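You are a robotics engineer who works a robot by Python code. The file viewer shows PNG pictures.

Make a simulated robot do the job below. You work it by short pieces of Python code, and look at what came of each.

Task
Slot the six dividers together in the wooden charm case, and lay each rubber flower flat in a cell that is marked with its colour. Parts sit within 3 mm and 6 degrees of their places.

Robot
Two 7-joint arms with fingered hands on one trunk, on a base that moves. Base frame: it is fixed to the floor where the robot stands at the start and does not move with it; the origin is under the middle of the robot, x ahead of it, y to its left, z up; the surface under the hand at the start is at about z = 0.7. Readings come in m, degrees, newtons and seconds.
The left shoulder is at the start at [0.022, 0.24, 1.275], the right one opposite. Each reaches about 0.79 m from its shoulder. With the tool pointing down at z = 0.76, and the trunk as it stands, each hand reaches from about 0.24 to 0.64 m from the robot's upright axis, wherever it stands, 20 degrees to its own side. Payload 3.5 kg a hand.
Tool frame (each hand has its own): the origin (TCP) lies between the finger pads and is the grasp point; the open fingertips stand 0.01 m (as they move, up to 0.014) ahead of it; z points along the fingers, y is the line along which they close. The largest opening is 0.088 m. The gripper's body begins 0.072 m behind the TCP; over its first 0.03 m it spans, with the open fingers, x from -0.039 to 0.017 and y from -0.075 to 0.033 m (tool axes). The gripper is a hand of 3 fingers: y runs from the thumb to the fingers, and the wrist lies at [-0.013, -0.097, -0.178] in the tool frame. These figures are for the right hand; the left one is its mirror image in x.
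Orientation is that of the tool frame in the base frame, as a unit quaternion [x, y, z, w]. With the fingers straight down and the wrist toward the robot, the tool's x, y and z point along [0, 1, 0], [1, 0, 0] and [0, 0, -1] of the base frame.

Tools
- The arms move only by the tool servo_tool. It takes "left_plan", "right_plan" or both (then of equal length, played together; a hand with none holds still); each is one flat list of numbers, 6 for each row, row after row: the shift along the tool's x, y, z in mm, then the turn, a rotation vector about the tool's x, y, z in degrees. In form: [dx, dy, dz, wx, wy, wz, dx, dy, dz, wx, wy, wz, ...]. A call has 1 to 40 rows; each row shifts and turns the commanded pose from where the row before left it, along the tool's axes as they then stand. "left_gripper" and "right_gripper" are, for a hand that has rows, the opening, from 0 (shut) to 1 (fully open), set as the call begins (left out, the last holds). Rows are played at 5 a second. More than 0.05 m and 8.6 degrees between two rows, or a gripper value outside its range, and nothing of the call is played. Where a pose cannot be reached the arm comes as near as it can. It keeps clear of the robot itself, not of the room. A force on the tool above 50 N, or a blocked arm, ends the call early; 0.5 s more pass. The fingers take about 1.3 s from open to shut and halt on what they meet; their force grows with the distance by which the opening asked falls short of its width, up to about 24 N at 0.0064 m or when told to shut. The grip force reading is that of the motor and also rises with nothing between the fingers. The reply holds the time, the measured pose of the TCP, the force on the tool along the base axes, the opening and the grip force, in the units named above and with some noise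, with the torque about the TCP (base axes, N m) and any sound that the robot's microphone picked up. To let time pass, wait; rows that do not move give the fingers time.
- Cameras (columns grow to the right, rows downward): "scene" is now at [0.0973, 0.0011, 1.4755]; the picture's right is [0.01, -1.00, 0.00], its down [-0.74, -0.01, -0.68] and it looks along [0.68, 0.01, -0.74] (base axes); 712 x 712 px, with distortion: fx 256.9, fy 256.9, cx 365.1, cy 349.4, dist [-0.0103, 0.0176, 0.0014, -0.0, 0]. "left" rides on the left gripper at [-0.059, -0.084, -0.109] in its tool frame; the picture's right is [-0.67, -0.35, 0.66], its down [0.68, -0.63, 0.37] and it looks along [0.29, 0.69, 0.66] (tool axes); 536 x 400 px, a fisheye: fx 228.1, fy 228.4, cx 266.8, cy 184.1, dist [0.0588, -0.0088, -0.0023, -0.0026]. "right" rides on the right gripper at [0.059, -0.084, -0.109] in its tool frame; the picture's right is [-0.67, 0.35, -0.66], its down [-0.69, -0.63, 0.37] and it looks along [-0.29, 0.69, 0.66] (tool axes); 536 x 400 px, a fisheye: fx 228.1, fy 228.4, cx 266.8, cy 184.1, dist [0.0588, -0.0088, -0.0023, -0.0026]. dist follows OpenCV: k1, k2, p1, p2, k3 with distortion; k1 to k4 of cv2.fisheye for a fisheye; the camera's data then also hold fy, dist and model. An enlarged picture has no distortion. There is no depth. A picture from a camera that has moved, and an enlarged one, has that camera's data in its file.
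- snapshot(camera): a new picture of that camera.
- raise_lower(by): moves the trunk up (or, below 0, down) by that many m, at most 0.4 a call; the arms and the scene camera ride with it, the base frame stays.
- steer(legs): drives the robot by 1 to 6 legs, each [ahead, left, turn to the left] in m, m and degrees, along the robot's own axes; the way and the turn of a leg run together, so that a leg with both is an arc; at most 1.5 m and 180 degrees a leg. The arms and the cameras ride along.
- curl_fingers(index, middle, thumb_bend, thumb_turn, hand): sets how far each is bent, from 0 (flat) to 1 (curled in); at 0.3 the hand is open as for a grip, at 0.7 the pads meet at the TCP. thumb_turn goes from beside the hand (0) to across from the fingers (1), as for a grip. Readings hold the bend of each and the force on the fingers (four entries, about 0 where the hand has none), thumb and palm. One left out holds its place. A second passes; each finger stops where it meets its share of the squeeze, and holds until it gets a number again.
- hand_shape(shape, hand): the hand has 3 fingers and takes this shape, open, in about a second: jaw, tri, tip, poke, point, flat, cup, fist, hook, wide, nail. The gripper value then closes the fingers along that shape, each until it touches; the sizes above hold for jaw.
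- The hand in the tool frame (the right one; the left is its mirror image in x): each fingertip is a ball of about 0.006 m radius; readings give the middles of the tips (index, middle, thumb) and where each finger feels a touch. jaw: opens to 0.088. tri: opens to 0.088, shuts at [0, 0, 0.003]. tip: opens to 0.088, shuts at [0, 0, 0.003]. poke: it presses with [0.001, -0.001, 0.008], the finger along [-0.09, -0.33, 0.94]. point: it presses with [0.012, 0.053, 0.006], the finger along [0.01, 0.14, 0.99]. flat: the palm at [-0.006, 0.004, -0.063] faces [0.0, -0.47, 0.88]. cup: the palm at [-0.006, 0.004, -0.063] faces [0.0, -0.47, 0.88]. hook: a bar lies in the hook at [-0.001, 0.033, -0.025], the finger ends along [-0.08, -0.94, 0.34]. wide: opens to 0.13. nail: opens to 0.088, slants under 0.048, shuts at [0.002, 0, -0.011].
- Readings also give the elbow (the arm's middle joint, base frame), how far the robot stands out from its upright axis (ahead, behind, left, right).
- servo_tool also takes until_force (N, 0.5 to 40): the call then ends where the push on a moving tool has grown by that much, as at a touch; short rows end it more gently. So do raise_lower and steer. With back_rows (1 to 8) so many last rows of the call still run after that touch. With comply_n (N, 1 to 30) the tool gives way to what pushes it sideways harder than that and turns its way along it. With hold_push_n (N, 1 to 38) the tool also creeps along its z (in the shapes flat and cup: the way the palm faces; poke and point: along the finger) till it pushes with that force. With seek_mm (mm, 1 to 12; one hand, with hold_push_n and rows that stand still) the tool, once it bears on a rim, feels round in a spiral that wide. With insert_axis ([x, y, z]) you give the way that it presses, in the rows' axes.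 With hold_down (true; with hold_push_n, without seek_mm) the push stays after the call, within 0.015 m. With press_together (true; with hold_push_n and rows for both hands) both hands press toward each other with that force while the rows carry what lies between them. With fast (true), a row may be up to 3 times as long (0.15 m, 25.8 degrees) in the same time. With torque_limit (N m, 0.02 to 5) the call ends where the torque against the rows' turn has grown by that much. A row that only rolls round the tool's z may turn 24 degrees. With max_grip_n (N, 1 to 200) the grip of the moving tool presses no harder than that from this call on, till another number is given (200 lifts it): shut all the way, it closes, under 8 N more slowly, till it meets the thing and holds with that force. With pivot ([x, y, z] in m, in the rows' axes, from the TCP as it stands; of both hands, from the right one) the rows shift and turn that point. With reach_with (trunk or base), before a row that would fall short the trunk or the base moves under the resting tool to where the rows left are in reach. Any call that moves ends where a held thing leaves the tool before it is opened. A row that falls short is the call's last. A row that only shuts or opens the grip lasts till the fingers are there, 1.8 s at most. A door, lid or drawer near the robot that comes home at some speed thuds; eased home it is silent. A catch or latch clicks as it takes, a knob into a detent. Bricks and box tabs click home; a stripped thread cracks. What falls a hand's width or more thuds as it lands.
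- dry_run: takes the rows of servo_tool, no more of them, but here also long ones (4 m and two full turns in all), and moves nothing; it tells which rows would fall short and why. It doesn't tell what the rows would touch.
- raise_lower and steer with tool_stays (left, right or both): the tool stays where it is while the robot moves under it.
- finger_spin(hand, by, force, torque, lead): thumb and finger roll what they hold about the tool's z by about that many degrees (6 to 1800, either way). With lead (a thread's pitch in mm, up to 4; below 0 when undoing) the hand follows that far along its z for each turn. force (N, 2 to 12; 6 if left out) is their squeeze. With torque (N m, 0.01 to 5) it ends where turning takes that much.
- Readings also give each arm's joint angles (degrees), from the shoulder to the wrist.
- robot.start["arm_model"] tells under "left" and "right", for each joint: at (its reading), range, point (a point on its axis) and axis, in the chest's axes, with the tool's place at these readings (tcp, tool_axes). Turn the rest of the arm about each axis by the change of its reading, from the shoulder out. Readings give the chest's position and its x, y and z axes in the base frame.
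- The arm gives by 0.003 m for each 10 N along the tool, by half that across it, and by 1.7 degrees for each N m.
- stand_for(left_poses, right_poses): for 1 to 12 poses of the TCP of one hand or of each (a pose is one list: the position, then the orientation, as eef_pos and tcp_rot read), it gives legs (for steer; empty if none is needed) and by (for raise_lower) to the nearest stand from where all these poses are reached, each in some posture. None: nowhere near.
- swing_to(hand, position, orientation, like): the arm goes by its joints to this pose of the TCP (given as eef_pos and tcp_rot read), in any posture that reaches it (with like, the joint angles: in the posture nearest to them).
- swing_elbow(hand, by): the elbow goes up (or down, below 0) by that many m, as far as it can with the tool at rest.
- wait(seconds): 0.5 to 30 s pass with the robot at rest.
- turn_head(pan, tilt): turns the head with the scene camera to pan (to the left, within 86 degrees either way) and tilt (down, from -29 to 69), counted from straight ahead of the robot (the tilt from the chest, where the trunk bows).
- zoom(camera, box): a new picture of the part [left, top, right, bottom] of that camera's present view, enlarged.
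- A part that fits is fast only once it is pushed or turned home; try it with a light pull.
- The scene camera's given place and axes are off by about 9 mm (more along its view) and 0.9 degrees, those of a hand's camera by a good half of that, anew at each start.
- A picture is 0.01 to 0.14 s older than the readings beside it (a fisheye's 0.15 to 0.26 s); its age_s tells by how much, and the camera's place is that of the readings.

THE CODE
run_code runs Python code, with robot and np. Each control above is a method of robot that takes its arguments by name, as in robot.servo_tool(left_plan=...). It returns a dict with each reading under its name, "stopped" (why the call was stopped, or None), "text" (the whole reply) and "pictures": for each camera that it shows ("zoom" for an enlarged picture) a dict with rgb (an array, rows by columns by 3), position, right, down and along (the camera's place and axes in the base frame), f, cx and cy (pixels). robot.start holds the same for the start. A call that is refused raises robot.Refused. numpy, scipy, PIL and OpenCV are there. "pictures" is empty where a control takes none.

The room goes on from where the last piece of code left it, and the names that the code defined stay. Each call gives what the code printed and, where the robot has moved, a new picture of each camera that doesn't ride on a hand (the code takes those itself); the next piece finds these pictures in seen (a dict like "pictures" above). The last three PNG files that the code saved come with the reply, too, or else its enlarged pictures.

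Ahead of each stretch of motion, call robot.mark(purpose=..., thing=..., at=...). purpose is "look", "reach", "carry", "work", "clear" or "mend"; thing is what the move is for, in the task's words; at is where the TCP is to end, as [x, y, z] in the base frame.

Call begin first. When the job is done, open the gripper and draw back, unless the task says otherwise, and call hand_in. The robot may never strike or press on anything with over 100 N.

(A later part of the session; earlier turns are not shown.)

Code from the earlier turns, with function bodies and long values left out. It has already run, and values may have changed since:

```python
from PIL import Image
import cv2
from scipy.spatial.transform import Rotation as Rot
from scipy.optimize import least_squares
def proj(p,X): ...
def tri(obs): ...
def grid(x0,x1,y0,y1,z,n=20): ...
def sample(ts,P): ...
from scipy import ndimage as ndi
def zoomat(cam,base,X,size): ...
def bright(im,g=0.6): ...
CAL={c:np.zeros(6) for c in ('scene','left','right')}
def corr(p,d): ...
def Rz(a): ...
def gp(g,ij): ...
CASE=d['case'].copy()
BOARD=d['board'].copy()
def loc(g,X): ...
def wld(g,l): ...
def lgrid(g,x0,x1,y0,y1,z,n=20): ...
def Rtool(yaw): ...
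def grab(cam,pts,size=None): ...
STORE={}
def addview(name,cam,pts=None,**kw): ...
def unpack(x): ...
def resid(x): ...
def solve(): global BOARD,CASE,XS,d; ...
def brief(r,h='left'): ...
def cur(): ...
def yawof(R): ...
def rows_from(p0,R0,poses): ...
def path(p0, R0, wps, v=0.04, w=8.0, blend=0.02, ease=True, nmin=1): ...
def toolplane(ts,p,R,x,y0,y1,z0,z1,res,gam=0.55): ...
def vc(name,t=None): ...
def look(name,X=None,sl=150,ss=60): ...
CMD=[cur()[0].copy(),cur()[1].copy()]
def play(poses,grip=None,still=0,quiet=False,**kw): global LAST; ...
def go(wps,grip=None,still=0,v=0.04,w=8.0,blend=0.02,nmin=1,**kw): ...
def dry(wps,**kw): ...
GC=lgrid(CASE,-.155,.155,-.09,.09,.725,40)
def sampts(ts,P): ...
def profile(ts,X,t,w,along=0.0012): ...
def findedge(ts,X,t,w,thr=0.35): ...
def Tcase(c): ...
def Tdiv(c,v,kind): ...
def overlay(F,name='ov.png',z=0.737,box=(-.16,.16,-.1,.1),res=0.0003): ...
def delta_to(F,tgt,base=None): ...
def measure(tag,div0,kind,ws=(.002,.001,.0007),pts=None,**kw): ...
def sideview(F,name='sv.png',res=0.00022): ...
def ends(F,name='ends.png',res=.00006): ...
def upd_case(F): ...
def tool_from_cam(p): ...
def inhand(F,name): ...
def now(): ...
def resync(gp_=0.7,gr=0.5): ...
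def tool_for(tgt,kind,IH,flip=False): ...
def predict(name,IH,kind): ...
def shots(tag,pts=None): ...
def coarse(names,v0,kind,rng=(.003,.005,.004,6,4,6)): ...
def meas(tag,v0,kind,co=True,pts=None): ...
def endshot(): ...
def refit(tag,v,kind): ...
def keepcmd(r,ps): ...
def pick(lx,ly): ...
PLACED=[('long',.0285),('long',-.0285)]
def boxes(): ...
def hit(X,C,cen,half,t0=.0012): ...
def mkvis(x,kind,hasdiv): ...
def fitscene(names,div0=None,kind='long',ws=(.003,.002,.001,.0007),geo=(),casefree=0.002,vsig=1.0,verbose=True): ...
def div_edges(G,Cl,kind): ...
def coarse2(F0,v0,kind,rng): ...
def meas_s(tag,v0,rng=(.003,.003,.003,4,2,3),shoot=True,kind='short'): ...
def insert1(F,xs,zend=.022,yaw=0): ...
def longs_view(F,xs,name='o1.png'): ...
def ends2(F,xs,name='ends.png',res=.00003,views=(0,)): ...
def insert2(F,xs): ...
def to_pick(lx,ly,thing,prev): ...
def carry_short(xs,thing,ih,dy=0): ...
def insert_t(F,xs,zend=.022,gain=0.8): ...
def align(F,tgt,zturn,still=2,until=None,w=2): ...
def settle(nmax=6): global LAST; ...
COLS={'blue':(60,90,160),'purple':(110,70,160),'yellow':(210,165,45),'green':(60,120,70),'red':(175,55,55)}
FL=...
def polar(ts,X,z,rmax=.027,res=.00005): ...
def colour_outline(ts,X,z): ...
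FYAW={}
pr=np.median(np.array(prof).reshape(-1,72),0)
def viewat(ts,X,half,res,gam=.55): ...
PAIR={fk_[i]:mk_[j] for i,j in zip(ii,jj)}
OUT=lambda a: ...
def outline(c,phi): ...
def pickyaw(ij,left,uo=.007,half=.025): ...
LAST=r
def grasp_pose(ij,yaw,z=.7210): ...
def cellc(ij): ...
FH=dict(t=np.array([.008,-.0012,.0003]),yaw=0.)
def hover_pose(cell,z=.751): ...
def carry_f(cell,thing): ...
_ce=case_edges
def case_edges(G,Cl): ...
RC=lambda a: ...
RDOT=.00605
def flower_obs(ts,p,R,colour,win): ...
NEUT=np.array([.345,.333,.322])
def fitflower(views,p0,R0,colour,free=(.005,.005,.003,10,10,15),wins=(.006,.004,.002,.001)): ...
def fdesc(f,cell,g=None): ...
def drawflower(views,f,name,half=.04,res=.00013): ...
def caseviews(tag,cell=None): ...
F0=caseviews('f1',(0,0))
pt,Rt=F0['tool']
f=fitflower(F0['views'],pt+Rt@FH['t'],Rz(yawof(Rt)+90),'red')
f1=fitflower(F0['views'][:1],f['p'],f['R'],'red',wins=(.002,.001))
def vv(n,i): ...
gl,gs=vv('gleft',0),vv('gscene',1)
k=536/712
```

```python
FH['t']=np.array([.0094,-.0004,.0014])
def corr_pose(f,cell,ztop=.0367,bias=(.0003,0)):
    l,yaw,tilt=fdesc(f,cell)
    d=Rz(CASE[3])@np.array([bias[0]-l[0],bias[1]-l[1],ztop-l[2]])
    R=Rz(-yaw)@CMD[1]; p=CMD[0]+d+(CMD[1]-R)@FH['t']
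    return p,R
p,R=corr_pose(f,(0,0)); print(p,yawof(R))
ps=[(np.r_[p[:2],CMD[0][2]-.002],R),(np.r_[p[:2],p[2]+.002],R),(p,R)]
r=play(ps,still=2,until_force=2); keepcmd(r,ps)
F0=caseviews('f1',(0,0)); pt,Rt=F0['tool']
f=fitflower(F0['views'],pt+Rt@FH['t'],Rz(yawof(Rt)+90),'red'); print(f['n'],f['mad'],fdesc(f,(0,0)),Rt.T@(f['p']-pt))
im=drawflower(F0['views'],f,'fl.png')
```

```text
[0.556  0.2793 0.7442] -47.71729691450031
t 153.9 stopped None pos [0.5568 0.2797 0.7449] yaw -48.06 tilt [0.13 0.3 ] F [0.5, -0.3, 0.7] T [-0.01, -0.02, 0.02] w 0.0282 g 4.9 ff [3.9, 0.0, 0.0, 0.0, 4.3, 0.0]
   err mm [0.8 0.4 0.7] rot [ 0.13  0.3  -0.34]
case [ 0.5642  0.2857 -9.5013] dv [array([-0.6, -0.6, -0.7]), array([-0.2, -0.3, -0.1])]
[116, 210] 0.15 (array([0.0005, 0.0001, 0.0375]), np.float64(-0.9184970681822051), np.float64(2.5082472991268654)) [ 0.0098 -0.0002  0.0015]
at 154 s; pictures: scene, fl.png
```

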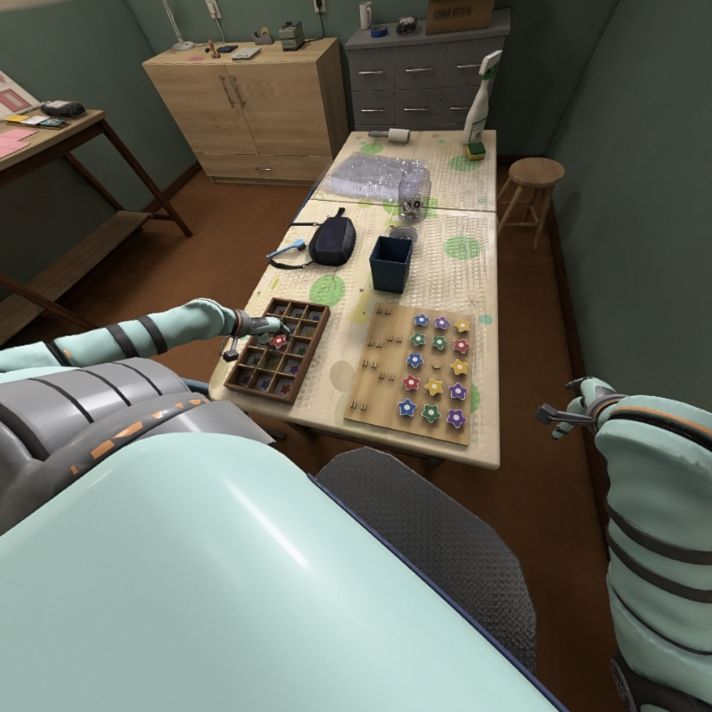

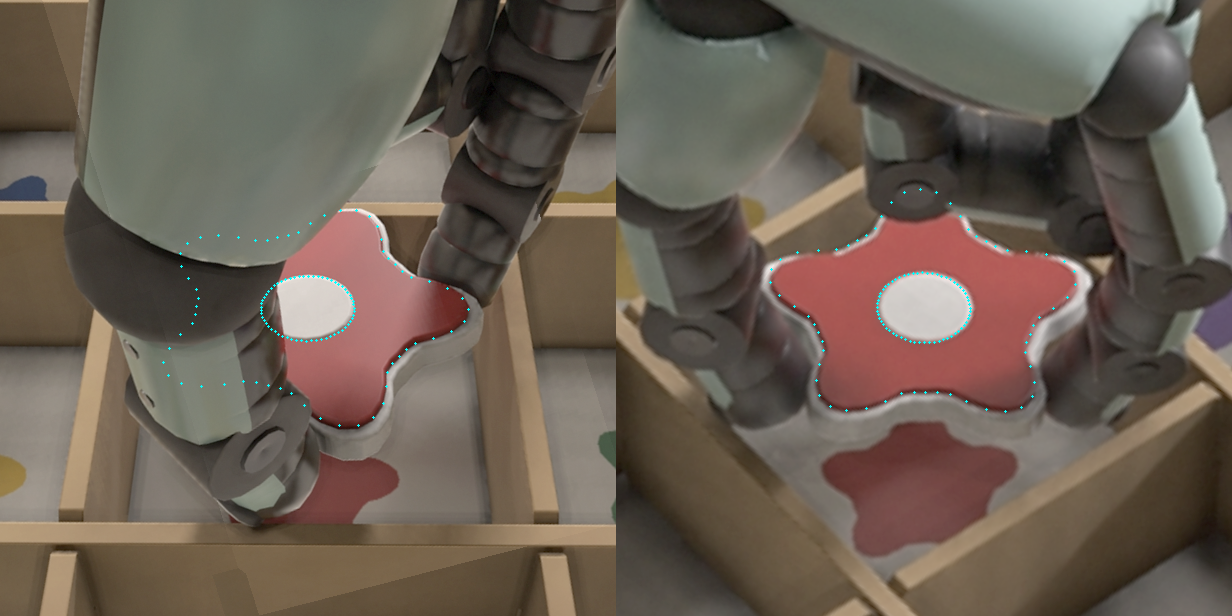

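```python
robot.mark(purpose='clear',thing='red flower',at=[float(x) for x in CMD[0]])
r=play([],grip=0.40,still=1); print(r['left_fingertips'])
F0=caseviews('f1b',(0,0))
f=fitflower(F0['views'],cellc((0,0))+[0,0,.0055],Rz(CASE[3]-90),'red'); print(f['n'],f['mad'],fdesc(f,(0,0)))
im=drawflower(F0['views'],f,'fl.png')
```

```text
t 155.2 stopped None pos [0.5572 0.2794 0.7454] yaw -48.06 tilt [0.13 0.3 ] F [2.7, -1.2, 1.8] T [0.05, 0.04, 0.0] w 0.0335 g 0.0 ff [0.1, 0.0, 0.0, 0.1, 2.9, 0.1]
   err mm [1.2 0.1 1.2] rot [ 0.13  0.3  -0.34]
[[0.0, 0.0222, 0.0029], [0.007, -0.0025, -0.0469], [0.0014, -0.0224, 0.0036]]
case [ 0.5639  0.2857 -9.5081] dv [array([-0.3, -0.4, -0.7]), array([-0.1, -0.4,  0.1])]
[140, 180] 0.14 (array([-0.0047, -0.0038,  0.0056]), np.float64(-0.39940330746435393), np.float64(0.5894912151427365))
at 155 s; pictures: scene, fl.png
```

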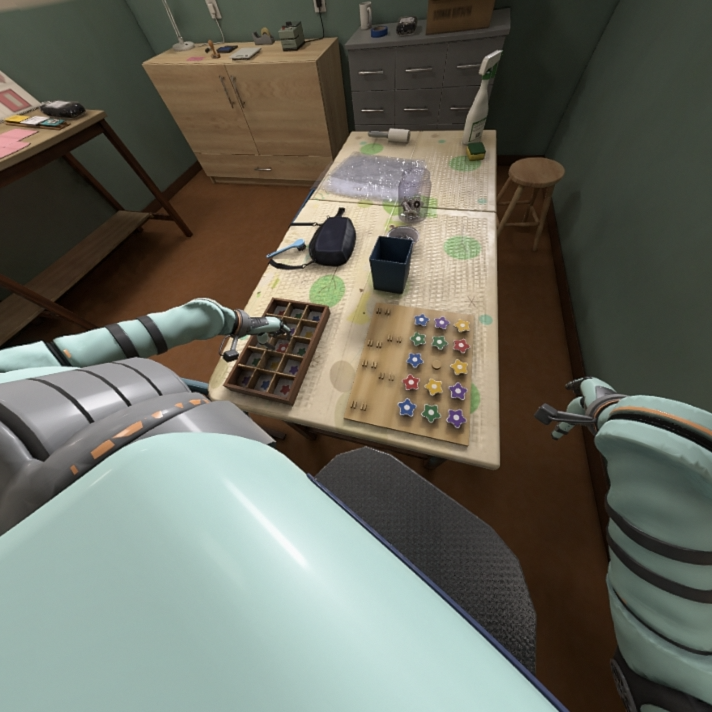

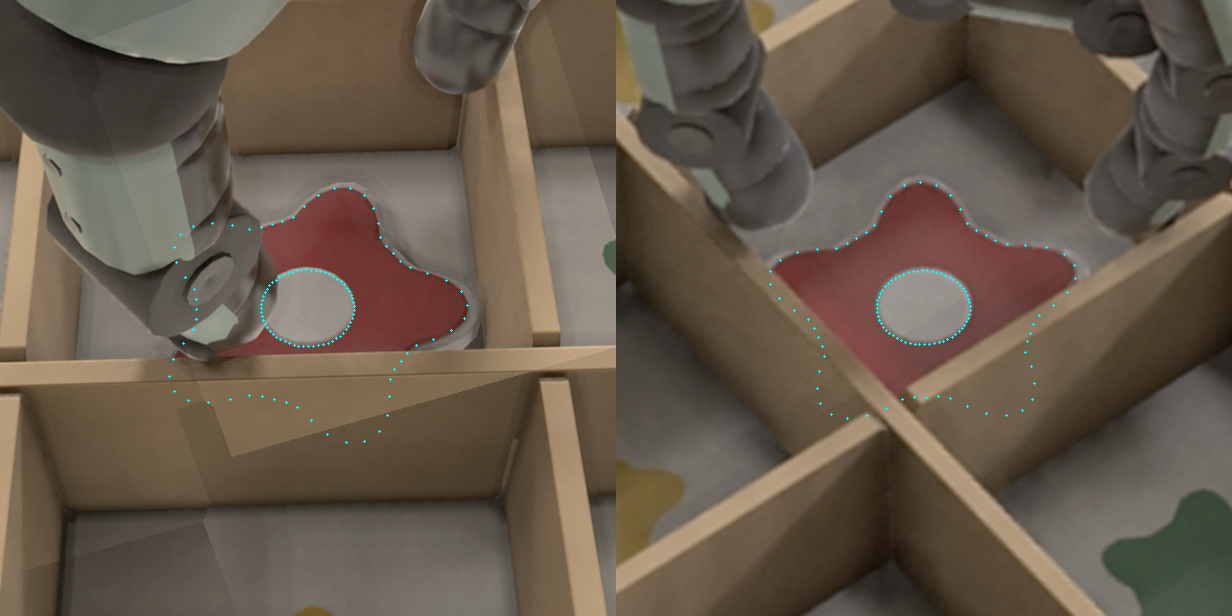

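```python
print(LAST['text'])
pt,Rt=F0['tool']; print(pt,yawof(Rt))
for k in LAST['left_fingertips']: print('tip',loc(CASE,pt+Rt@np.array(k))-[0,0,CASE[2]])
for k in LAST.get('left_touch') or []:
    if k is not None and not isinstance(k,str): print('touch',loc(CASE,pt+Rt@np.array(k))-[0,0,CASE[2]])
look('lk',pt+Rt@np.array([0,-.022,.003]),sl=70,ss=30)
```

```text
time: 155.2
left_eef_pos: [0.5572, 0.2794, 0.7454]
left_tcp_rot: [0.934, 0.358, -0.002, -0.002]
left_ft_force: [2.7, -1.2, 1.8]
left_mean force: [0.9, -0.58, 0.4]
left_torque: [0.05, 0.04, 0.0]
left_width: 0.0335
left_grip_force: 0.0
left_shape: tip
left_bend: [0.54, 0.99, 0.55, 1.0]
left_finger forces: [0.1, 0.0, 0.0, 0.1, 2.9, 0.1]
left_fingertips: [[0.0, 0.0222, 0.0029], [0.007, -0.0025, -0.0469], [0.0014, -0.0224, 0.0036]]
left_touch: [-, -, [-0.0018, -0.0274, 0.0088]]
left_joint angles: [-39.8, 65.8, 14.6, 111.6, 92.4, -34.7, -19.3]
left_elbow: [0.2733, 0.4731, 1.0613]
right_eef_pos: [0.3824, -0.3225, 0.8404]
right_tcp_rot: [0.867, 0.499, -0.003, 0.0]
right_ft_force: [-0.4, 0.5, -0.8]
right_mean force: [-0.05, -0.03, -0.04]
right_torque: [0.01, -0.02, 0.01]
right_width: 0.0876
right_grip_force: 0.1
right_shape: jaw
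right_bend: [0.3, 0.3, 0.3, 0.97]
right_finger forces: [0.0, 0.0, 0.0, 0.0, 0.1, 0.0]
right_fingertips: [[0.005, 0.0492, 0.0024], [-0.009, 0.05, 0.0028], [0.0003, -0.05, 0.0013]]
right_joint angles: [22.4, 13.3, -23.7, 130.1, 45.8, -131.5, 79.6]
right_elbow: [0.0718, -0.332, 0.8444]
left joints allow a turn about the tool's z of: [230.0, 0.0]
trunk travel left (down, up): [-0.209, 0.245]
robot x, y, heading: [0.08, -0.0011, -30.0]
stands out: [0.489, 0.254, 0.591, 0.355]
chest position: [0.0952, -0.0092, 1.1319]
chest axes: [[0.8527, -0.4968, -0.1615], [0.5032, 0.8641, -0.0012], [0.1402, -0.0803, 0.9869]]
head pan, tilt: [35.9, 52.0]
[0.5578 0.2788 0.7449] -48.00369041208028
tip [ 0.0125 -0.0217  0.0362]
tip [-0.0023 -0.0008  0.0861]
tip [-0.0216  0.0072  0.0357]
touch [-0.0275  0.0078  0.0305]
at 155 s; pictures: lk.png
```

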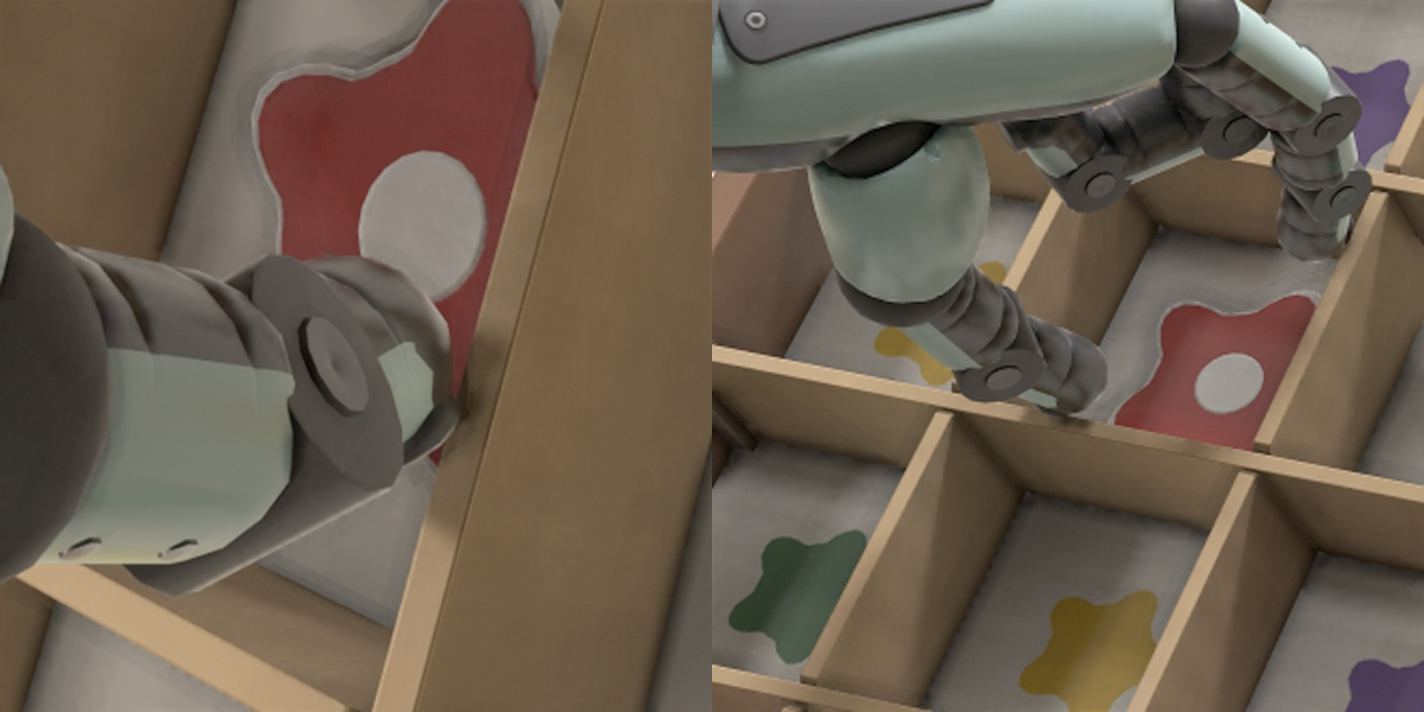

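```python
an=np.arange(0,360,1.); OUT=np.stack([RC(an)*np.cos(np.radians(an)),RC(an)*np.sin(np.radians(an))],1)
def dist_out(q): return np.min(np.linalg.norm(OUT-q,axis=1))
for y in (20.6,21.5,22.3,23,24): print('notch-notch',y,round(dist_out(np.array([-.0098,y/1000]))*1000,2))
for x in (20.5,21,21.4,22,23): print('notch',x,round(dist_out(np.array([-x/1000,0]))*1000,2))
print([round(float(RC(a))*1000,1) for a in range(0,37,4)])
REM=[k for k in PAIR if k!=(0,0)]
def clear2(ij,yaw,rem,half=.029):
    c=gp(BOARD,ij)[:2]; u=np.array([np.cos(np.radians(yaw)),np.sin(np.radians(yaw))]); m=1
    for q in (c+u*(half+.0034),c-u*(half-.0034)):
        for k in rem:
            if k==ij: continue
            m=min(m,dist_out(Rz(-FYAW[k])[:2,:2]@(q-gp(BOARD,k)[:2]))-.008)
    return m
for ij in REM:
    ys=[y for y in FYAW[ij]+72*np.arange(-2,2) if -90<y<20]
    print(ij,FL[ij],PAIR[ij],[(round(float(y),1),round(clear2(ij,y,REM)*1000,1)) for y in ys])
```

```text
notch-notch 20.6 6.88
notch-notch 21.5 7.77
notch-notch 22.3 8.57
notch-notch 23 9.26
notch-notch 24 10.26
notch 20.5 6.05
notch 21 6.55
notch 21.4 6.95
notch 22 7.55
notch 23 8.55
[20.9, 20.6, 19.8, 18.9, 17.5, 16.1, 15.1, 14.6, 14.5, 14.5]
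(2, 1) blue (2, -1) [(-84.5, np.float64(-3.7)), (-12.5, np.float64(11.7))]
(2, 0) purple (1, 0) [(-87.5, np.float64(-2.3)), (-15.5, np.float64(12.5))]
(2, -1) yellow (1, -1) [(-58.3, np.float64(15.1)), (13.7, np.float64(12.5))]
(1, 1) green (2, 0) [(-55.5, np.float64(9.4)), (16.5, np.float64(9.8))]
(1, 0) green (0, -1) [(-29.4, np.float64(7.2))]
(1, -1) red (2, 1) [(-26.5, np.float64(9.7))]
(0, 1) blue (1, 1) [(-35.5, np.float64(13.7))]
(0, -1) yellow (0, 1) [(-61.5, np.float64(23.1)), (10.5, np.float64(11.2))]
(-1, 1) red (-2, -1) [(-64.5, np.float64(8.3)), (7.5, np.float64(7.8))]
(-1, 0) yellow (-1, 0) [(-52.5, np.float64(12.7)), (19.5, np.float64(14.9))]
(-1, -1) purple (-1, -1) [(-78.5, np.float64(3.8)), (-6.5, np.float64(3.8))]
(-2, 1) blue (-2, 0) [(-75.5, np.float64(1.8)), (-3.5, np.float64(4.0))]
(-2, 0) green (-1, 1) [(-38.2, np.float64(14.4))]
(-2, -1) purple (-2, 1) [(-32.2, np.float64(9.1))]
at 155 s; pictures: none, as the robot has not moved
```

```python
YO=.0034
def grasp2(ij,yaw,z=.7205):
    R=Rtool(yaw); c=gp(BOARD,ij)+R[:,1]*YO; return np.r_[c[:2],z],R
def pyaw(ij):
    ys=[y for y in FYAW[ij]+72*np.arange(-2,2) if -70<y<5]; return float(min(ys,key=lambda y:abs(y+30)))
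def reach_f(ij,grip=None):
    yaw=pyaw(ij); wp=grasp2(ij,yaw); p=CMD[0].copy(); hv=(np.r_[wp[0][:2],.738],wp[1])
    ps=path(*CMD,[(np.r_[p[:2],.772],CMD[1]),(np.r_[wp[0][:2],.768],wp[1]),(np.r_[wp[0][:2],.742],wp[1])],v=.04,blend=.02)+[hv]
    t=robot.dry_run(left_plan=rows_from(*CMD,ps+[wp]))['text']
    if not t.startswith('every row'): print(t); return None
    robot.mark(purpose='reach',thing=FL[ij]+' flower',at=[float(x) for x in wp[0]])
    r=play(ps,grip=grip,still=1); print(r['left_fingertips'],r['left_joint angles']); return r
ij=(0,1); print(pyaw(ij))
r=reach_f(ij)
look('lk',gp(BOARD,ij))
```

```text
-35.50630826897855
t 158.5 stopped None pos [ 0.5369 -0.0779  0.7373] yaw -35.38 tilt [ 0.21 -0.15] F [-0.5, 0.0, -0.5] T [0.0, -0.02, 0.03] w 0.0348 g 0.0 ff [0.1, 0.0, 0.0, 0.0, 0.0, 0.1]
   err mm [-0.4  1.1 -0.7] rot [ 0.21 -0.15  0.12]
[[0.0, 0.0222, 0.0029], [0.0066, -0.0026, -0.0395], [0.0, -0.0247, 0.0031]] [15.2, 28.1, -28.3, 118.5, 33.8, -92.4, 64.1]
at 159 s; pictures: scene, lk.png
```

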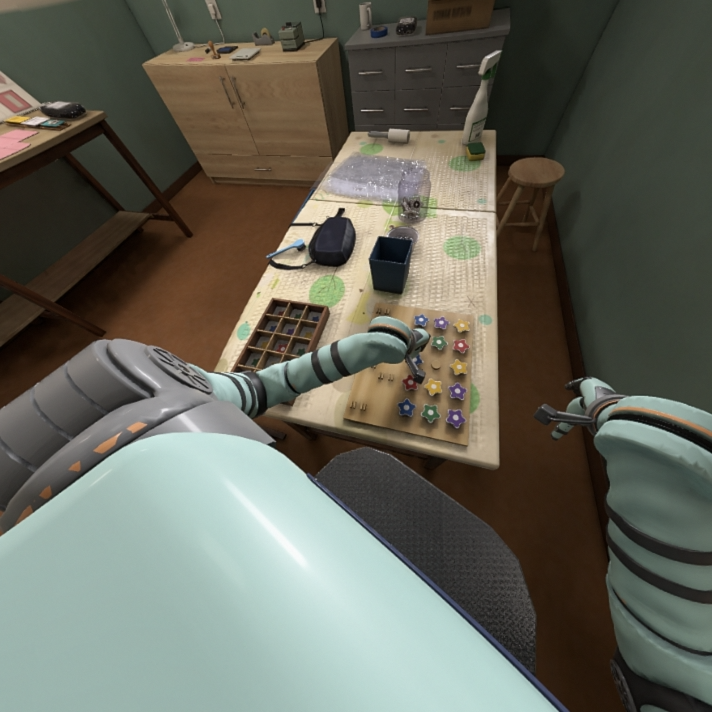

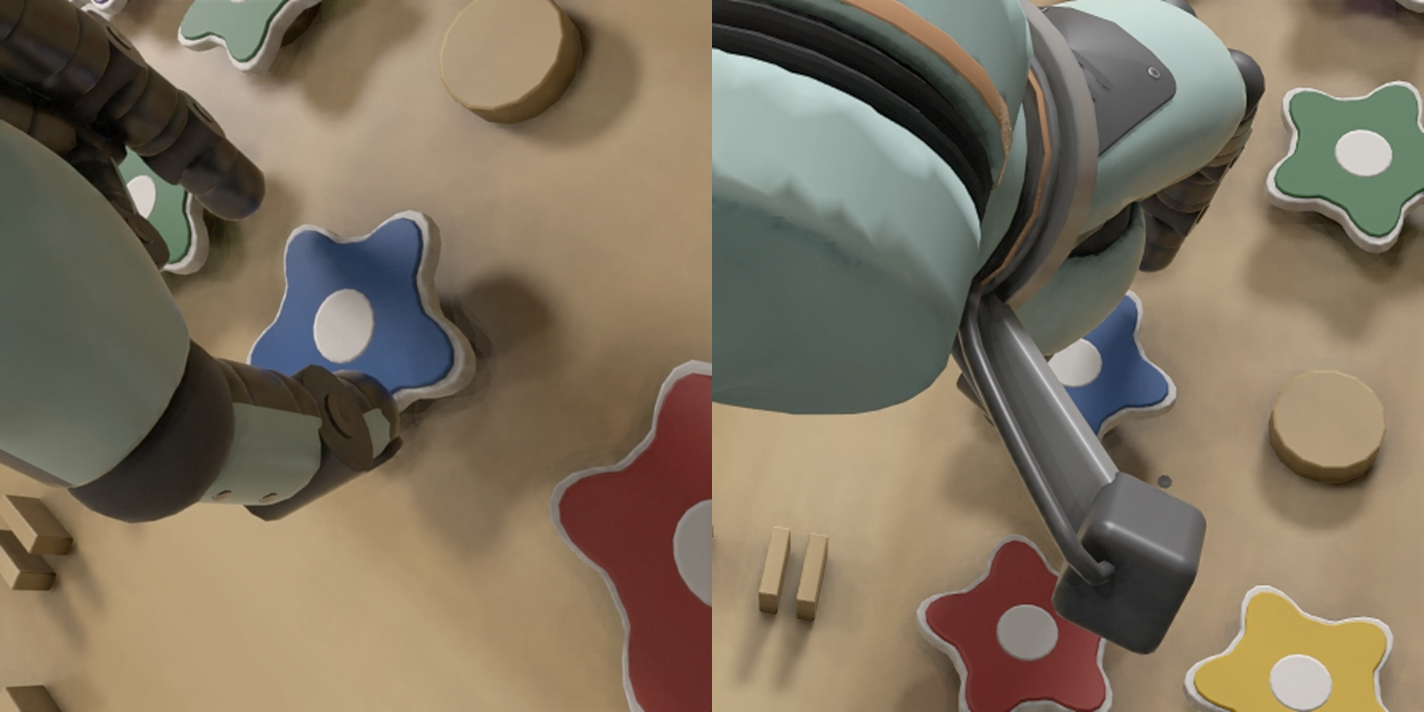

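```python
def boardfit(ij,verbose=True):
    X=gp(BOARD,ij); X=np.r_[X[:2],.7209]
    base,ts=grab('left',X+grid(-.026,.026,-.026,.026,0,5),size=110); cb=corr(base,CAL['left']); pt,Rt=tool_from_cam(cb)
    f=fitflower([ts],X,Rz(FYAW[ij]),FL[ij],free=(.005,.005,.00001,.01,.01,15))
    f2=fitflower([ts],f['p'],f['R'],FL[ij],free=(.005,.005,.005,.01,.01,15),wins=(.002,.001))
    fy=np.degrees(np.arctan2(f['R'][1,0],f['R'][0,0]))
    if verbose: print('n',f['n'],f['mad'],'vs board',np.round((f['p']-X)*1000,1),'free z',np.round((f2['p']-X)*1000,1),'yaw',round(fy-FYAW[ij],1),'tool',np.round((pt-CMD[0])*1000,1),round(yawof(Rt)-yawof(CMD[1]),2),'in tool',np.round(Rt.T@(f['p']-pt)*1000,1))
    return f,f2,ts,pt,Rt
fb,fb2,ts,pt,Rt=boardfit(ij)
im=drawflower([ts],fb,'fl.png')
for k in range(3): print(np.round((now()[0]-CMD[0])*1000,1))
```

```text
n [186] 0.08 vs board [-3.3 -1.4 -0. ] free z [-0.7 -1.3 -3.7] yaw 1.8 tool [1.4 1.8 1.1] -0.09 in tool [-5.3 -5.4 18.2]
[ 0.9  0.3 -1.1]
[ 0.9  0.3 -1.1]
[ 0.9  0.3 -1.1]
at 159 s; pictures: fl.png
```

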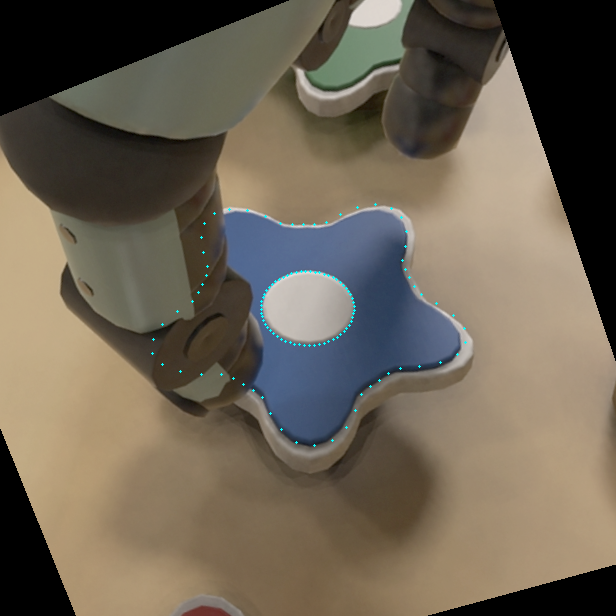

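```python
def boardviews(ij,rem,verbose=True):
    ks=[k for k in rem if abs(k[0]-ij[0])<=2 and abs(k[1]-ij[1])<=2]
    pts=np.vstack([np.r_[gp(BOARD,k)[:2],.7209]+grid(-.022,.022,-.022,.022,0,3) for k in ks])
    base,ts=grab('left',pts,size=100); C=ts[0]['position']; obs={}
    for k in ks:
        X=np.r_[gp(BOARD,k)[:2],.7209]
        try: f=fitflower([ts],X,Rz(FYAW[k]),FL[k],free=(.005,.005,.00001,.01,.01,15))
        except Exception as e: f=None
        if f is None or f['n'][0]<90 or f['mad']>.3: continue
        obs[k]=f
    def res(d):
        r=[]
        for k,f in obs.items():
            v=f['p']-C; q=C+d+v*(.7209-C[2]-d[2])/v[2]; r+=list((q-gp(BOARD,k))[:2]*(.15/np.linalg.norm(v))/.0005)
        return np.r_[r,d/[.002,.002,.001]]
    s=least_squares(res,np.zeros(3),x_scale=.001,loss='soft_l1'); d=s.x
    pt,Rt=tool_from_cam(base); pt=pt+d
    out=dict(pt=pt,Rt=Rt,obs=obs,ts=ts,d=d)
    if verbose: print('d',np.round(d*1000,1),{k:(f['n'][0],tuple(np.round(s.fun[2*i:2*i+2]*.5,1).tolist())) for i,(k,f) in enumerate(obs.items())})
    if ij in obs:
        f=obs[ij]; v=f['p']-C; q=C+d+v*(.7209-C[2]-d[2])/v[2]; fy=np.degrees(np.arctan2(f['R'][1,0],f['R'][0,0]))
        out.update(q=q,t=Rt.T@(q-pt),dyaw=(fy-yawof(Rt)+36)%72-36)
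        if verbose: print('tool-cmd',np.round((pt-CMD[0])*1000,1),'flower in tool',np.round(out['t']*1000,1),'dyaw',round(out['dyaw'],1))
    return out
B=boardviews(ij,REM)
```

```text
d [-0.4  1.3  4.5] {(2, -1): (221, (0.7, -0.3)), (1, -1): (226, (0.3, -0.0)), (0, 1): (187, (-0.3, -0.0)), (0, -1): (232, (-0.0, 0.1)), (-1, 1): (220, (-0.4, -0.2)), (-1, 0): (236, (-0.2, 0.1)), (-1, -1): (228, (-0.0, 0.2)), (-2, 1): (197, (0.0, -0.4)), (-2, 0): (169, (0.2, 0.1)), (-2, -1): (125, (0.2, 0.3))}
tool-cmd [0.5 1.6 3.4] flower in tool [-1.9 -3.2 20.5] dyaw 1.8
at 159 s; pictures: 1950_zoom.png, 1951_zoom.png, 1952_zoom.png
```

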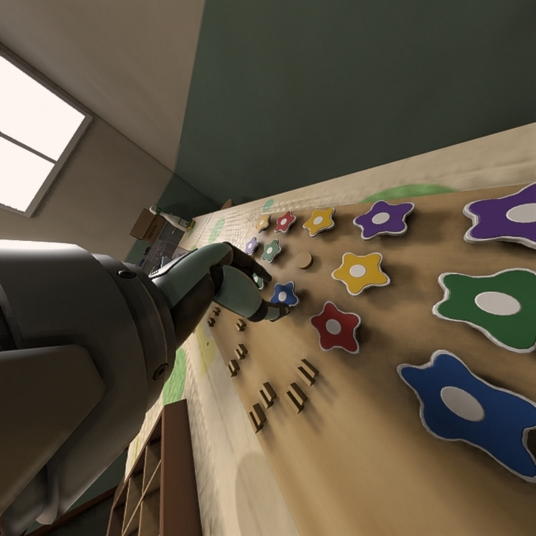

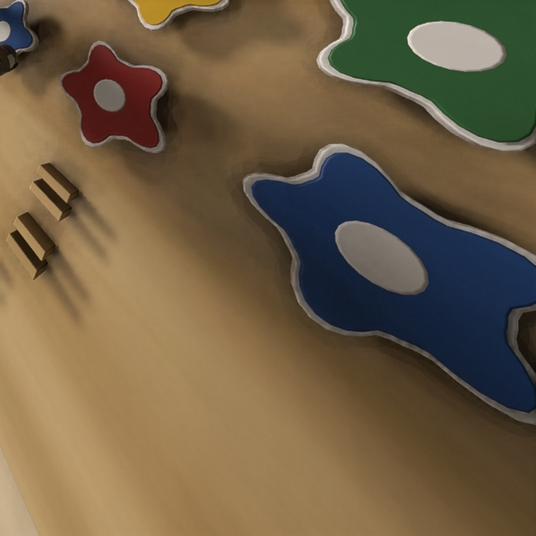

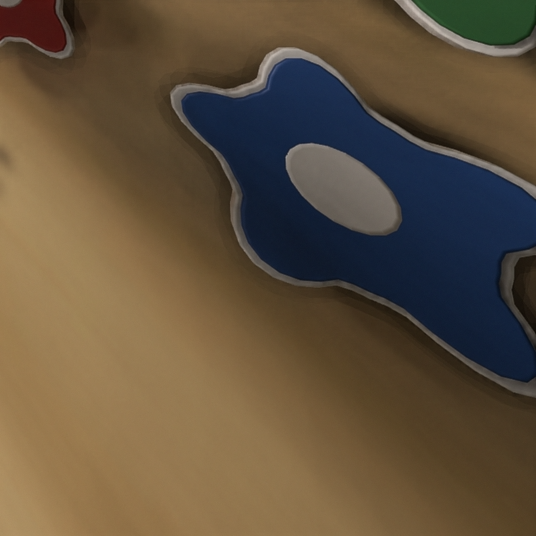

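```python
b=robot.snapshot(camera='left'); print({k:v for k,v in b['pictures']['left'].items() if k!='rgb'}); 
LAST=robot.wait(seconds=0.5); brief(LAST)
B=boardviews(ij,REM)
im=drawflower([B['ts']],B['obs'][ij],'fl.png')
```

```text
{'position': array([ 0.4353, -0.0784,  0.8459]), 'right': array([-0.6712, -0.3428, -0.6572]), 'down': array([-0.1143,  0.9239, -0.3651]), 'along': array([ 0.7324, -0.1699, -0.6593]), 'f': 228.1, 'cx': 266.8, 'cy': 184.1, 'fy': 228.4, 'dist': array([ 0.0588, -0.0088, -0.0023, -0.0026]), 'model': 'fisheye', 'age_s': 0.192}
t 159.0 stopped None pos [ 0.5369 -0.0777  0.7373] yaw -35.38 tilt [ 0.21 -0.15] F [0.6, -0.2, 0.1] T [0.03, -0.01, 0.0] w 0.0348 g 0.0 ff [0.0, 0.1, 0.0, 0.0, 0.0, 0.0]
d [-0.8  2.2  4.2] {(2, -1): (221, (0.8, -0.3)), (1, -1): (232, (0.2, -0.0)), (0, 1): (184, (-0.3, -0.0)), (0, -1): (232, (-0.0, 0.1)), (-1, 1): (226, (-0.4, -0.2)), (-1, 0): (238, (-0.1, 0.1)), (-1, -1): (236, (-0.0, 0.2)), (-2, 1): (205, (0.0, -0.4)), (-2, 0): (175, (0.2, 0.0)), (-2, -1): (128, (0.2, 0.2))}
tool-cmd [0.2 2.6 3. ] flower in tool [-2.5 -2.3 20.1] dyaw 1.7
at 159 s; pictures: scene, fl.png
```

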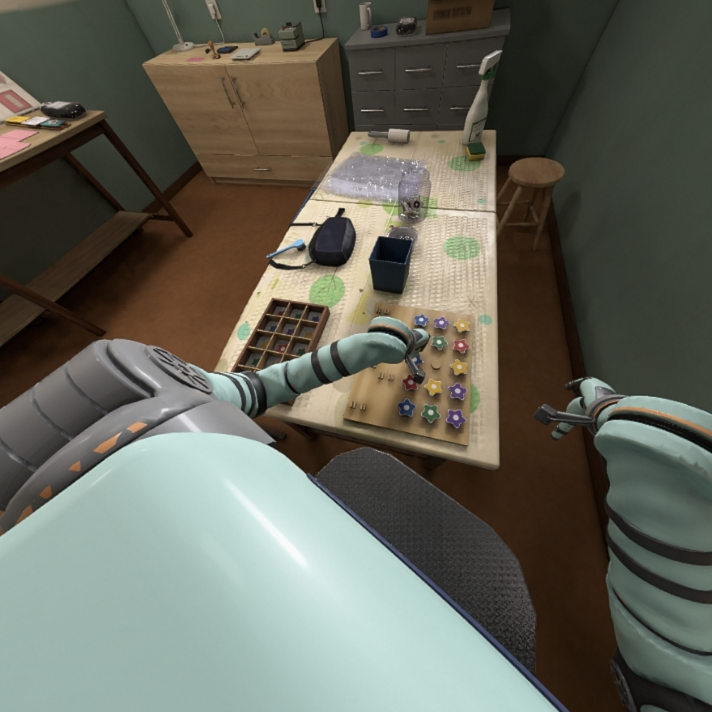

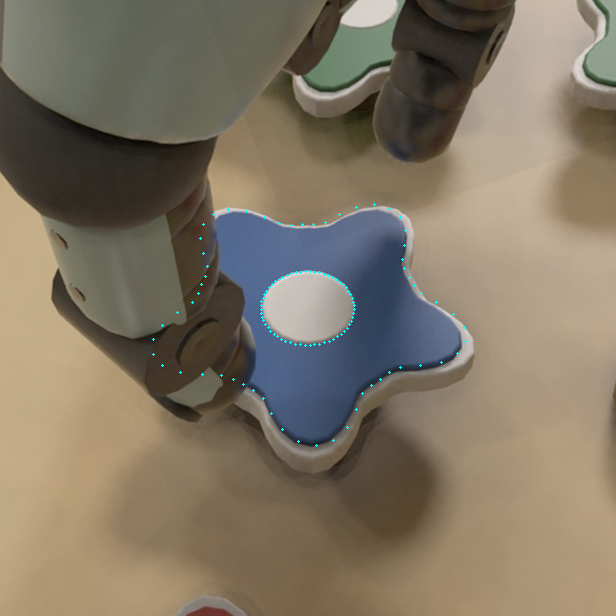

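```python
C=B['ts'][0]['position']; obs=B['obs']
def res6(x):
    r=[]; Q=Rot.from_rotvec(x[3:],degrees=True).as_matrix()
    for k,f in obs.items():
        v=Q@(f['p']-C); q=C+x[:3]+v*(.7209-C[2]-x[2])/v[2]; r+=list((q-gp(BOARD,k))[:2]*(.15/np.linalg.norm(v))*1000)
    return np.array(r)
s=least_squares(res6,np.zeros(6),x_scale=[.001]*3+[.3]*3); print(np.round(s.x[:3]*1000,1),np.round(s.x[3:],2),np.round(s.fun,1))
print('CAL',CAL)
tip=np.array(LAST['left_fingertips'][0]); p_r,R_r=cur()
Xa=p_r+R_r@tip; Xb=B['pt']+B['Rt']@tip
b=robot.snapshot(camera='scene')['pictures']['scene']; p=zoomat('scene',corr(b,CAL['scene']),Xa,36)
im=bright(p['rgb'],.6).copy(); im=np.ascontiguousarray(im)
for X,col in((Xa,(255,0,0)),(Xb,(0,255,255))):
    uv=proj(p,X[None])[0]; rr=p['f']*.006/np.linalg.norm(X-p['position']); cv2.circle(im,(int(uv[0]),int(uv[1])),int(rr),col,1)
for k in [(1,0),(0,1)]:
    for a in range(0,360,6):
        X=np.r_[gp(BOARD,k)[:2],.7209]+Rz(FYAW[k])@[RC(a)*np.cos(np.radians(a)),RC(a)*np.sin(np.radians(a)),0]; uv=proj(p,X[None])[0]; cv2.circle(im,(int(uv[0]),int(uv[1])),1,(255,255,0),-1)
Image.fromarray(im).resize((1000,1000)).save('lk.png')
```

```text
[0.  2.1 5. ] [ 0.14  0.32 -0.1 ] [ 0.1 -0.1 -0.1  0.1 -0.  -0.1 -0.   0.1  0.  -0.   0.1  0.  -0.   0.  -0.   0.   0.   0.  -0.  -0.1]
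CAL {'scene': array([ 0.0038,  0.0027,  0.0014,  0.    ,  0.0069, -0.0011]), 'left': array([-0.0029,  0.0004, -0.0013, -0.0007,  0.0047,  0.0013]), 'right': array([-0.0009, -0.0054,  0.0061, -0.0016,  0.0104, -0.0018])}
at 159 s; pictures: lk.png
```

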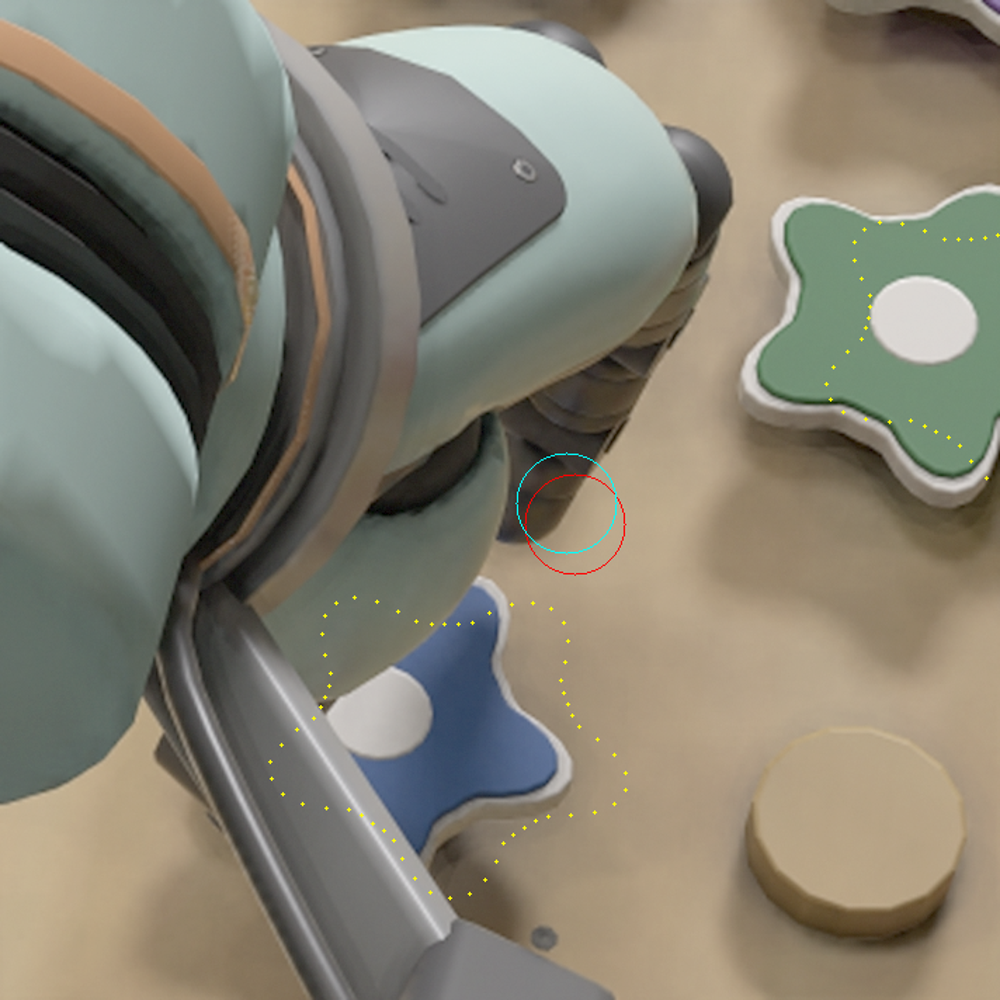

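```python
print(p['position'],b['position'],corr(b,CAL['scene'])['position'])
```

```text
[ 0.2219 -0.0274  1.309 ] [ 0.2219 -0.0274  1.309 ] [ 0.2206 -0.031   1.306 ]
at 159 s; pictures: none, as the robot has not moved
```

```python
def boardviews(ij,rem,verbose=True):
    ks=[k for k in rem if abs(k[0]-ij[0])<=2 and abs(k[1]-ij[1])<=2]
    pts=np.vstack([np.r_[gp(BOARD,k)[:2],.7209]+grid(-.022,.022,-.022,.022,0,3) for k in ks])
    base,ts=grab('left',pts,size=100); ts=[corr(t,CAL['left']) for t in ts]; C=ts[0]['position']; obs={}
    for k in ks:
        X=np.r_[gp(BOARD,k)[:2],.7209]
        try: f=fitflower([ts],X,Rz(FYAW[k]),FL[k],free=(.005,.005,.00001,.01,.01,15))
        except Exception as e: f=None
        if f is None or f['n'][0]<90 or f['mad']>.3: continue
        obs[k]=f
    def res(d):
        r=[]
        for k,f in obs.items():
            v=f['p']-C; q=C+d+v*(.7209-C[2]-d[2])/v[2]; r+=list((q-gp(BOARD,k))[:2]*(.15/np.linalg.norm(v))/.0005)
        return np.r_[r,(d-[0,0,.0015])/[.002,.002,.001]]
    s=least_squares(res,np.zeros(3),x_scale=.001,loss='soft_l1'); d=s.x
    pt,Rt=tool_from_cam(base); pt=pt+d
    out=dict(pt=pt,Rt=Rt,obs=obs,ts=ts,d=d)
    if verbose: print('d',np.round(d*1000,1),'n',len(obs),'maxres',np.round(np.abs(s.fun[:-3]).max()*.5,1))
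    if ij in obs:
        f=obs[ij]; v=f['p']-C; q=C+d+v*(.7209-C[2]-d[2])/v[2]; fy=np.degrees(np.arctan2(f['R'][1,0],f['R'][0,0]))
        out.update(q=q,t=Rt.T@(q-pt),dyaw=(fy-yawof(Rt)+36)%72-36)
        if verbose: print('tool-cmd',np.round((pt-CMD[0])*1000,1),'flower in tool',np.round(out['t']*1000,1),'dyaw',round(out['dyaw'],1))
    return out
B=boardviews(ij,REM)
im=drawflower([B['ts']],B['obs'][ij],'fl.png')
```

```text
d [-1.   0.6  2.2] n 11 maxres 0.3
tool-cmd [-0.  1.  1.] flower in tool [-1.  -2.9 18.1] dyaw 0.3
at 159 s; pictures: fl.png
```

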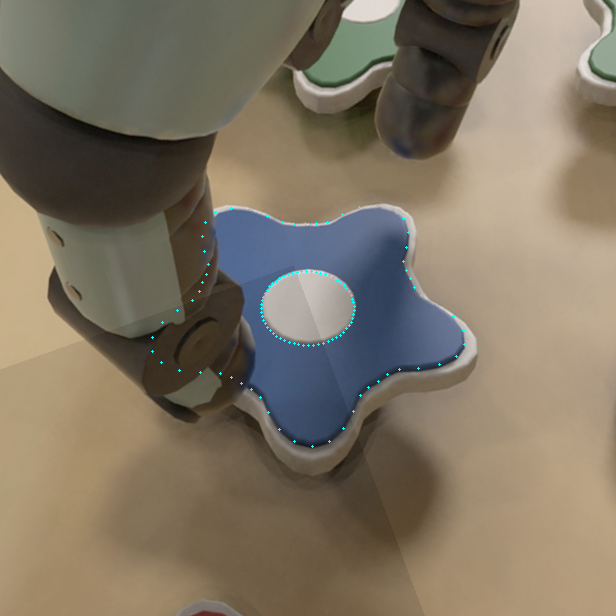

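```python
TG=np.array([0,-.0046,.0006])
def pick_f(B,ij):
    R=Rz(B['dyaw'])@CMD[1]; p=CMD[0]+CMD[1]@B['t']-R@TG
    ps=path(*CMD,[(np.r_[p[:2],p[2]+.009],R),(p,R)],v=.008,blend=.002)
    r=play(ps,grip=.52,until_force=3,still=1); keepcmd(r,ps); print(r['left_fingertips'])
    if r['stopped']: return r
    r=play([],grip=0.0,still=2); print(r['left_fingertips'],r.get('left_touch')); return r
r=pick_f(B,ij)
def handfit(colour,t0,a0=0.):
    p,R=cur(); base,ts=grab('left',p+R@t0+grid(-.026,.026,-.026,.026,0,5),size=110); ts=[corr(t,CAL['left']) for t in ts]; pt,Rt=tool_from_cam(base)
    f=fitflower([ts],pt+Rt@t0,Rz(yawof(Rt)+a0),colour,free=(.005,.005,.0007,10,10,15))
    Rl=Rz(yawof(Rt)).T@f['R']; t=Rt.T@(f['p']-pt); dy=(np.degrees(np.arctan2(Rl[1,0],Rl[0,0]))-a0+36)%72-36
    print('in hand',np.round(t*1000,1),'dyaw',round(dy,1),'normal',np.round(np.degrees((Rt.T@f['R'][:,2])[:2]),1),f['n'],f['mad'])
    drawflower([ts],f,'fl.png'); return t,dy
t,dy=handfit('blue',np.array([0,-.0034,.0006]))
```

```text
t 160.3 stopped None pos [ 0.5379 -0.0789  0.7209] yaw -35.38 tilt [ 0.21 -0.15] F [0.0, -1.1, -0.3] T [-0.03, 0.02, -0.01] w 0.0448 g 0.0 ff [0.1, 0.0, 0.1, 0.0, 0.2, 0.0]
   err mm [-0.2  1.9  0.4] rot [ 0.21 -0.15 -0.2 ]
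[[0.0003, 0.0275, 0.0031], [0.0066, -0.0026, -0.0395], [-0.0004, -0.0302, 0.0015]]
t 161.4 stopped None pos [ 0.5378 -0.079   0.7211] yaw -35.38 tilt [ 0.21 -0.15] F [-0.9, 0.1, -0.4] T [0.03, 0.03, 0.02] w 0.0374 g 5.1 ff [4.6, 0.1, 0.0, 0.0, 4.6, 0.0]
   err mm [-0.3  1.8  0.6] rot [ 0.21 -0.15 -0.2 ]
[[-0.0001, 0.0235, 0.0034], [0.0071, -0.0034, -0.0438], [0.0, -0.0255, 0.0038]] [[0.0002, 0.0213, 0.0032], None, [-0.0004, -0.0207, 0.0029]]
in hand [-0.9 -3.6 -1.2] dyaw -0.9 normal [-0.1  1. ] [194] 0.11
at 161 s; pictures: scene, fl.png
```

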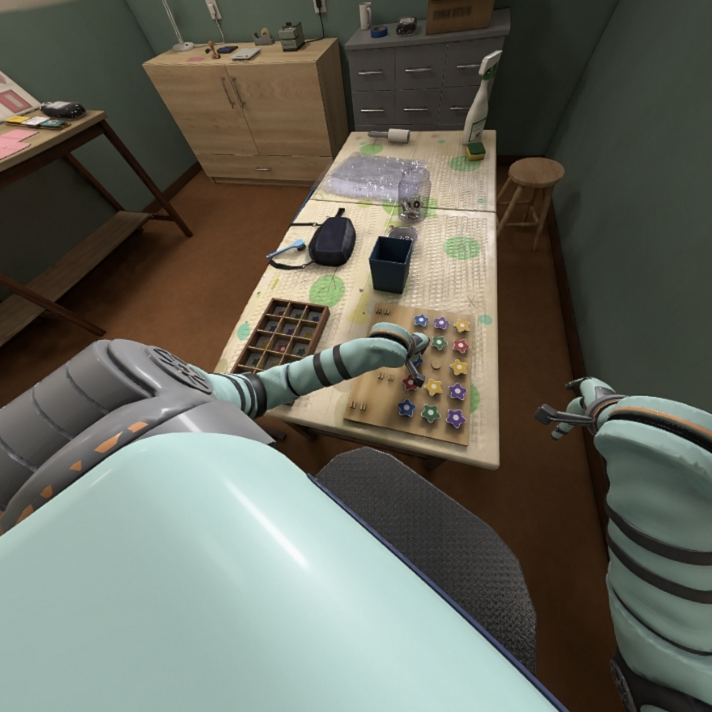

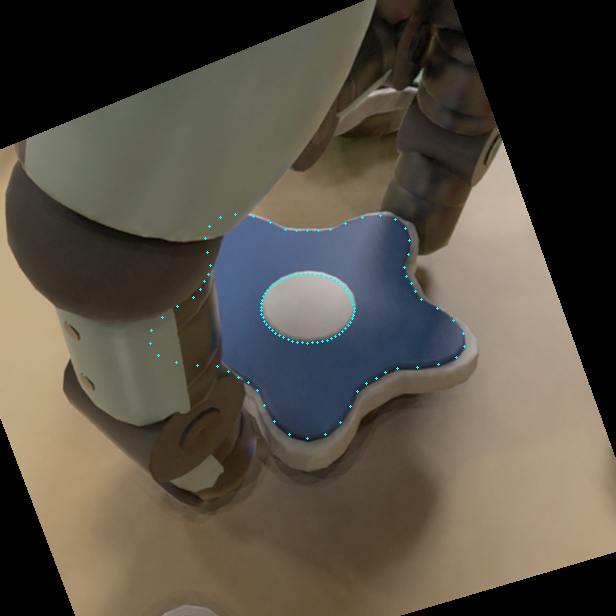

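```python
FH=dict(t=np.array([-.0003,-.0044,0.]),yaw=-.5)
ZREL=.042
def hover_pose(cell,z=None):
    z=CASE[2]+ZREL+.007 if z is None else z
    R=Rtool(CASE[3]-18-FH['yaw']); c=cellc(cell)-R@FH['t']; return np.r_[c[:2],z],R
def carry_f(cell,thing):
    wp=hover_pose(cell); p=CMD[0].copy()
    ps=path(*CMD,[(p+[0,0,.008],CMD[1])],v=.008,ease=False)
    ps+=path(*ps[-1],[(np.r_[p[:2],.770],CMD[1]),(wp[0]+[0,0,.017],wp[1]),(wp[0]+[0,0,.004],wp[1])],v=.04,blend=.02)+[wp]
    t=robot.dry_run(left_plan=rows_from(*CMD,ps+[(wp[0]-[0,0,.01],wp[1])]))['text']
    if not t.startswith('every row'): print(t); return None
    robot.mark(purpose='carry',thing=thing,at=[float(wp[0][0]),float(wp[0][1]),float(CASE[2]+ZREL)])
    r=play(ps,still=2); print(r['left_fingertips'],r.get('left_touch'),r['left_joint angles']); return r
def measure_f(cell,colour,tag='f'):
    F0=caseviews(tag,cell); pt,Rt=F0['tool']
    f=fitflower(F0['views'],pt+Rt@FH['t'],Rz(yawof(Rt)+FH['yaw']),colour); l,yw,tl=fdesc(f,cell); t=Rt.T@(f['p']-pt)
    print(f['n'],f['mad'],'vs cell',np.round(l*1000,1),'yaw',round(yw,1),'tilt',round(tl,1),'in hand',np.round(t*1000,1),'normal',np.round(np.degrees((Rt.T@f['R'][:,2])[:2]),1),'tool z',round((pt[2]-CASE[2])*1000,1),'tool-cmd',np.round((pt-CMD[0])*1000,1))
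    drawflower(F0['views'],f,'fl.png'); f['t']=t; f['tz']=pt[2]-CASE[2]; return f,F0
r=carry_f(PAIR[ij],'blue flower'); REM.remove(ij)
f,F0=measure_f(PAIR[ij],'blue')
```

```text
t 165.6 stopped None pos [0.634  0.3327 0.7556] yaw -26.91 tilt [ 0.12 -0.2 ] F [-0.4, 0.2, 0.5] T [0.04, 0.01, 0.0] w 0.035 g 3.2 ff [2.3, 0.0, 0.0, 0.0, 2.7, 0.1]
   err mm [0.4 2.  0.9] rot [ 0.12 -0.2   0.1 ]
[[-0.0002, 0.0233, 0.0035], [0.0074, -0.0018, -0.0459], [0.0002, -0.0248, 0.002]] [[0.0022, 0.0202, 0.0048], None, [-0.0001, -0.0195, 0.0018]] [-30.9, 63.2, 18.8, 100.7, 83.4, -41.7, 3.2]
case [ 0.563   0.2866 -9.4812] dv [array([-0. ,  0.2,  0.5]), array([ 0.2,  0.3, -0. ])]
[200, 224] 0.16 vs cell [ 6.2  1.  49.9] yaw 6.3 tilt 1.0 in hand [ 2.1 -1.2  0.7] normal [0.8 0.9] tool z 50.6 tool-cmd [1.4 0.3 1.6]
at 166 s; pictures: scene, fl.png
```

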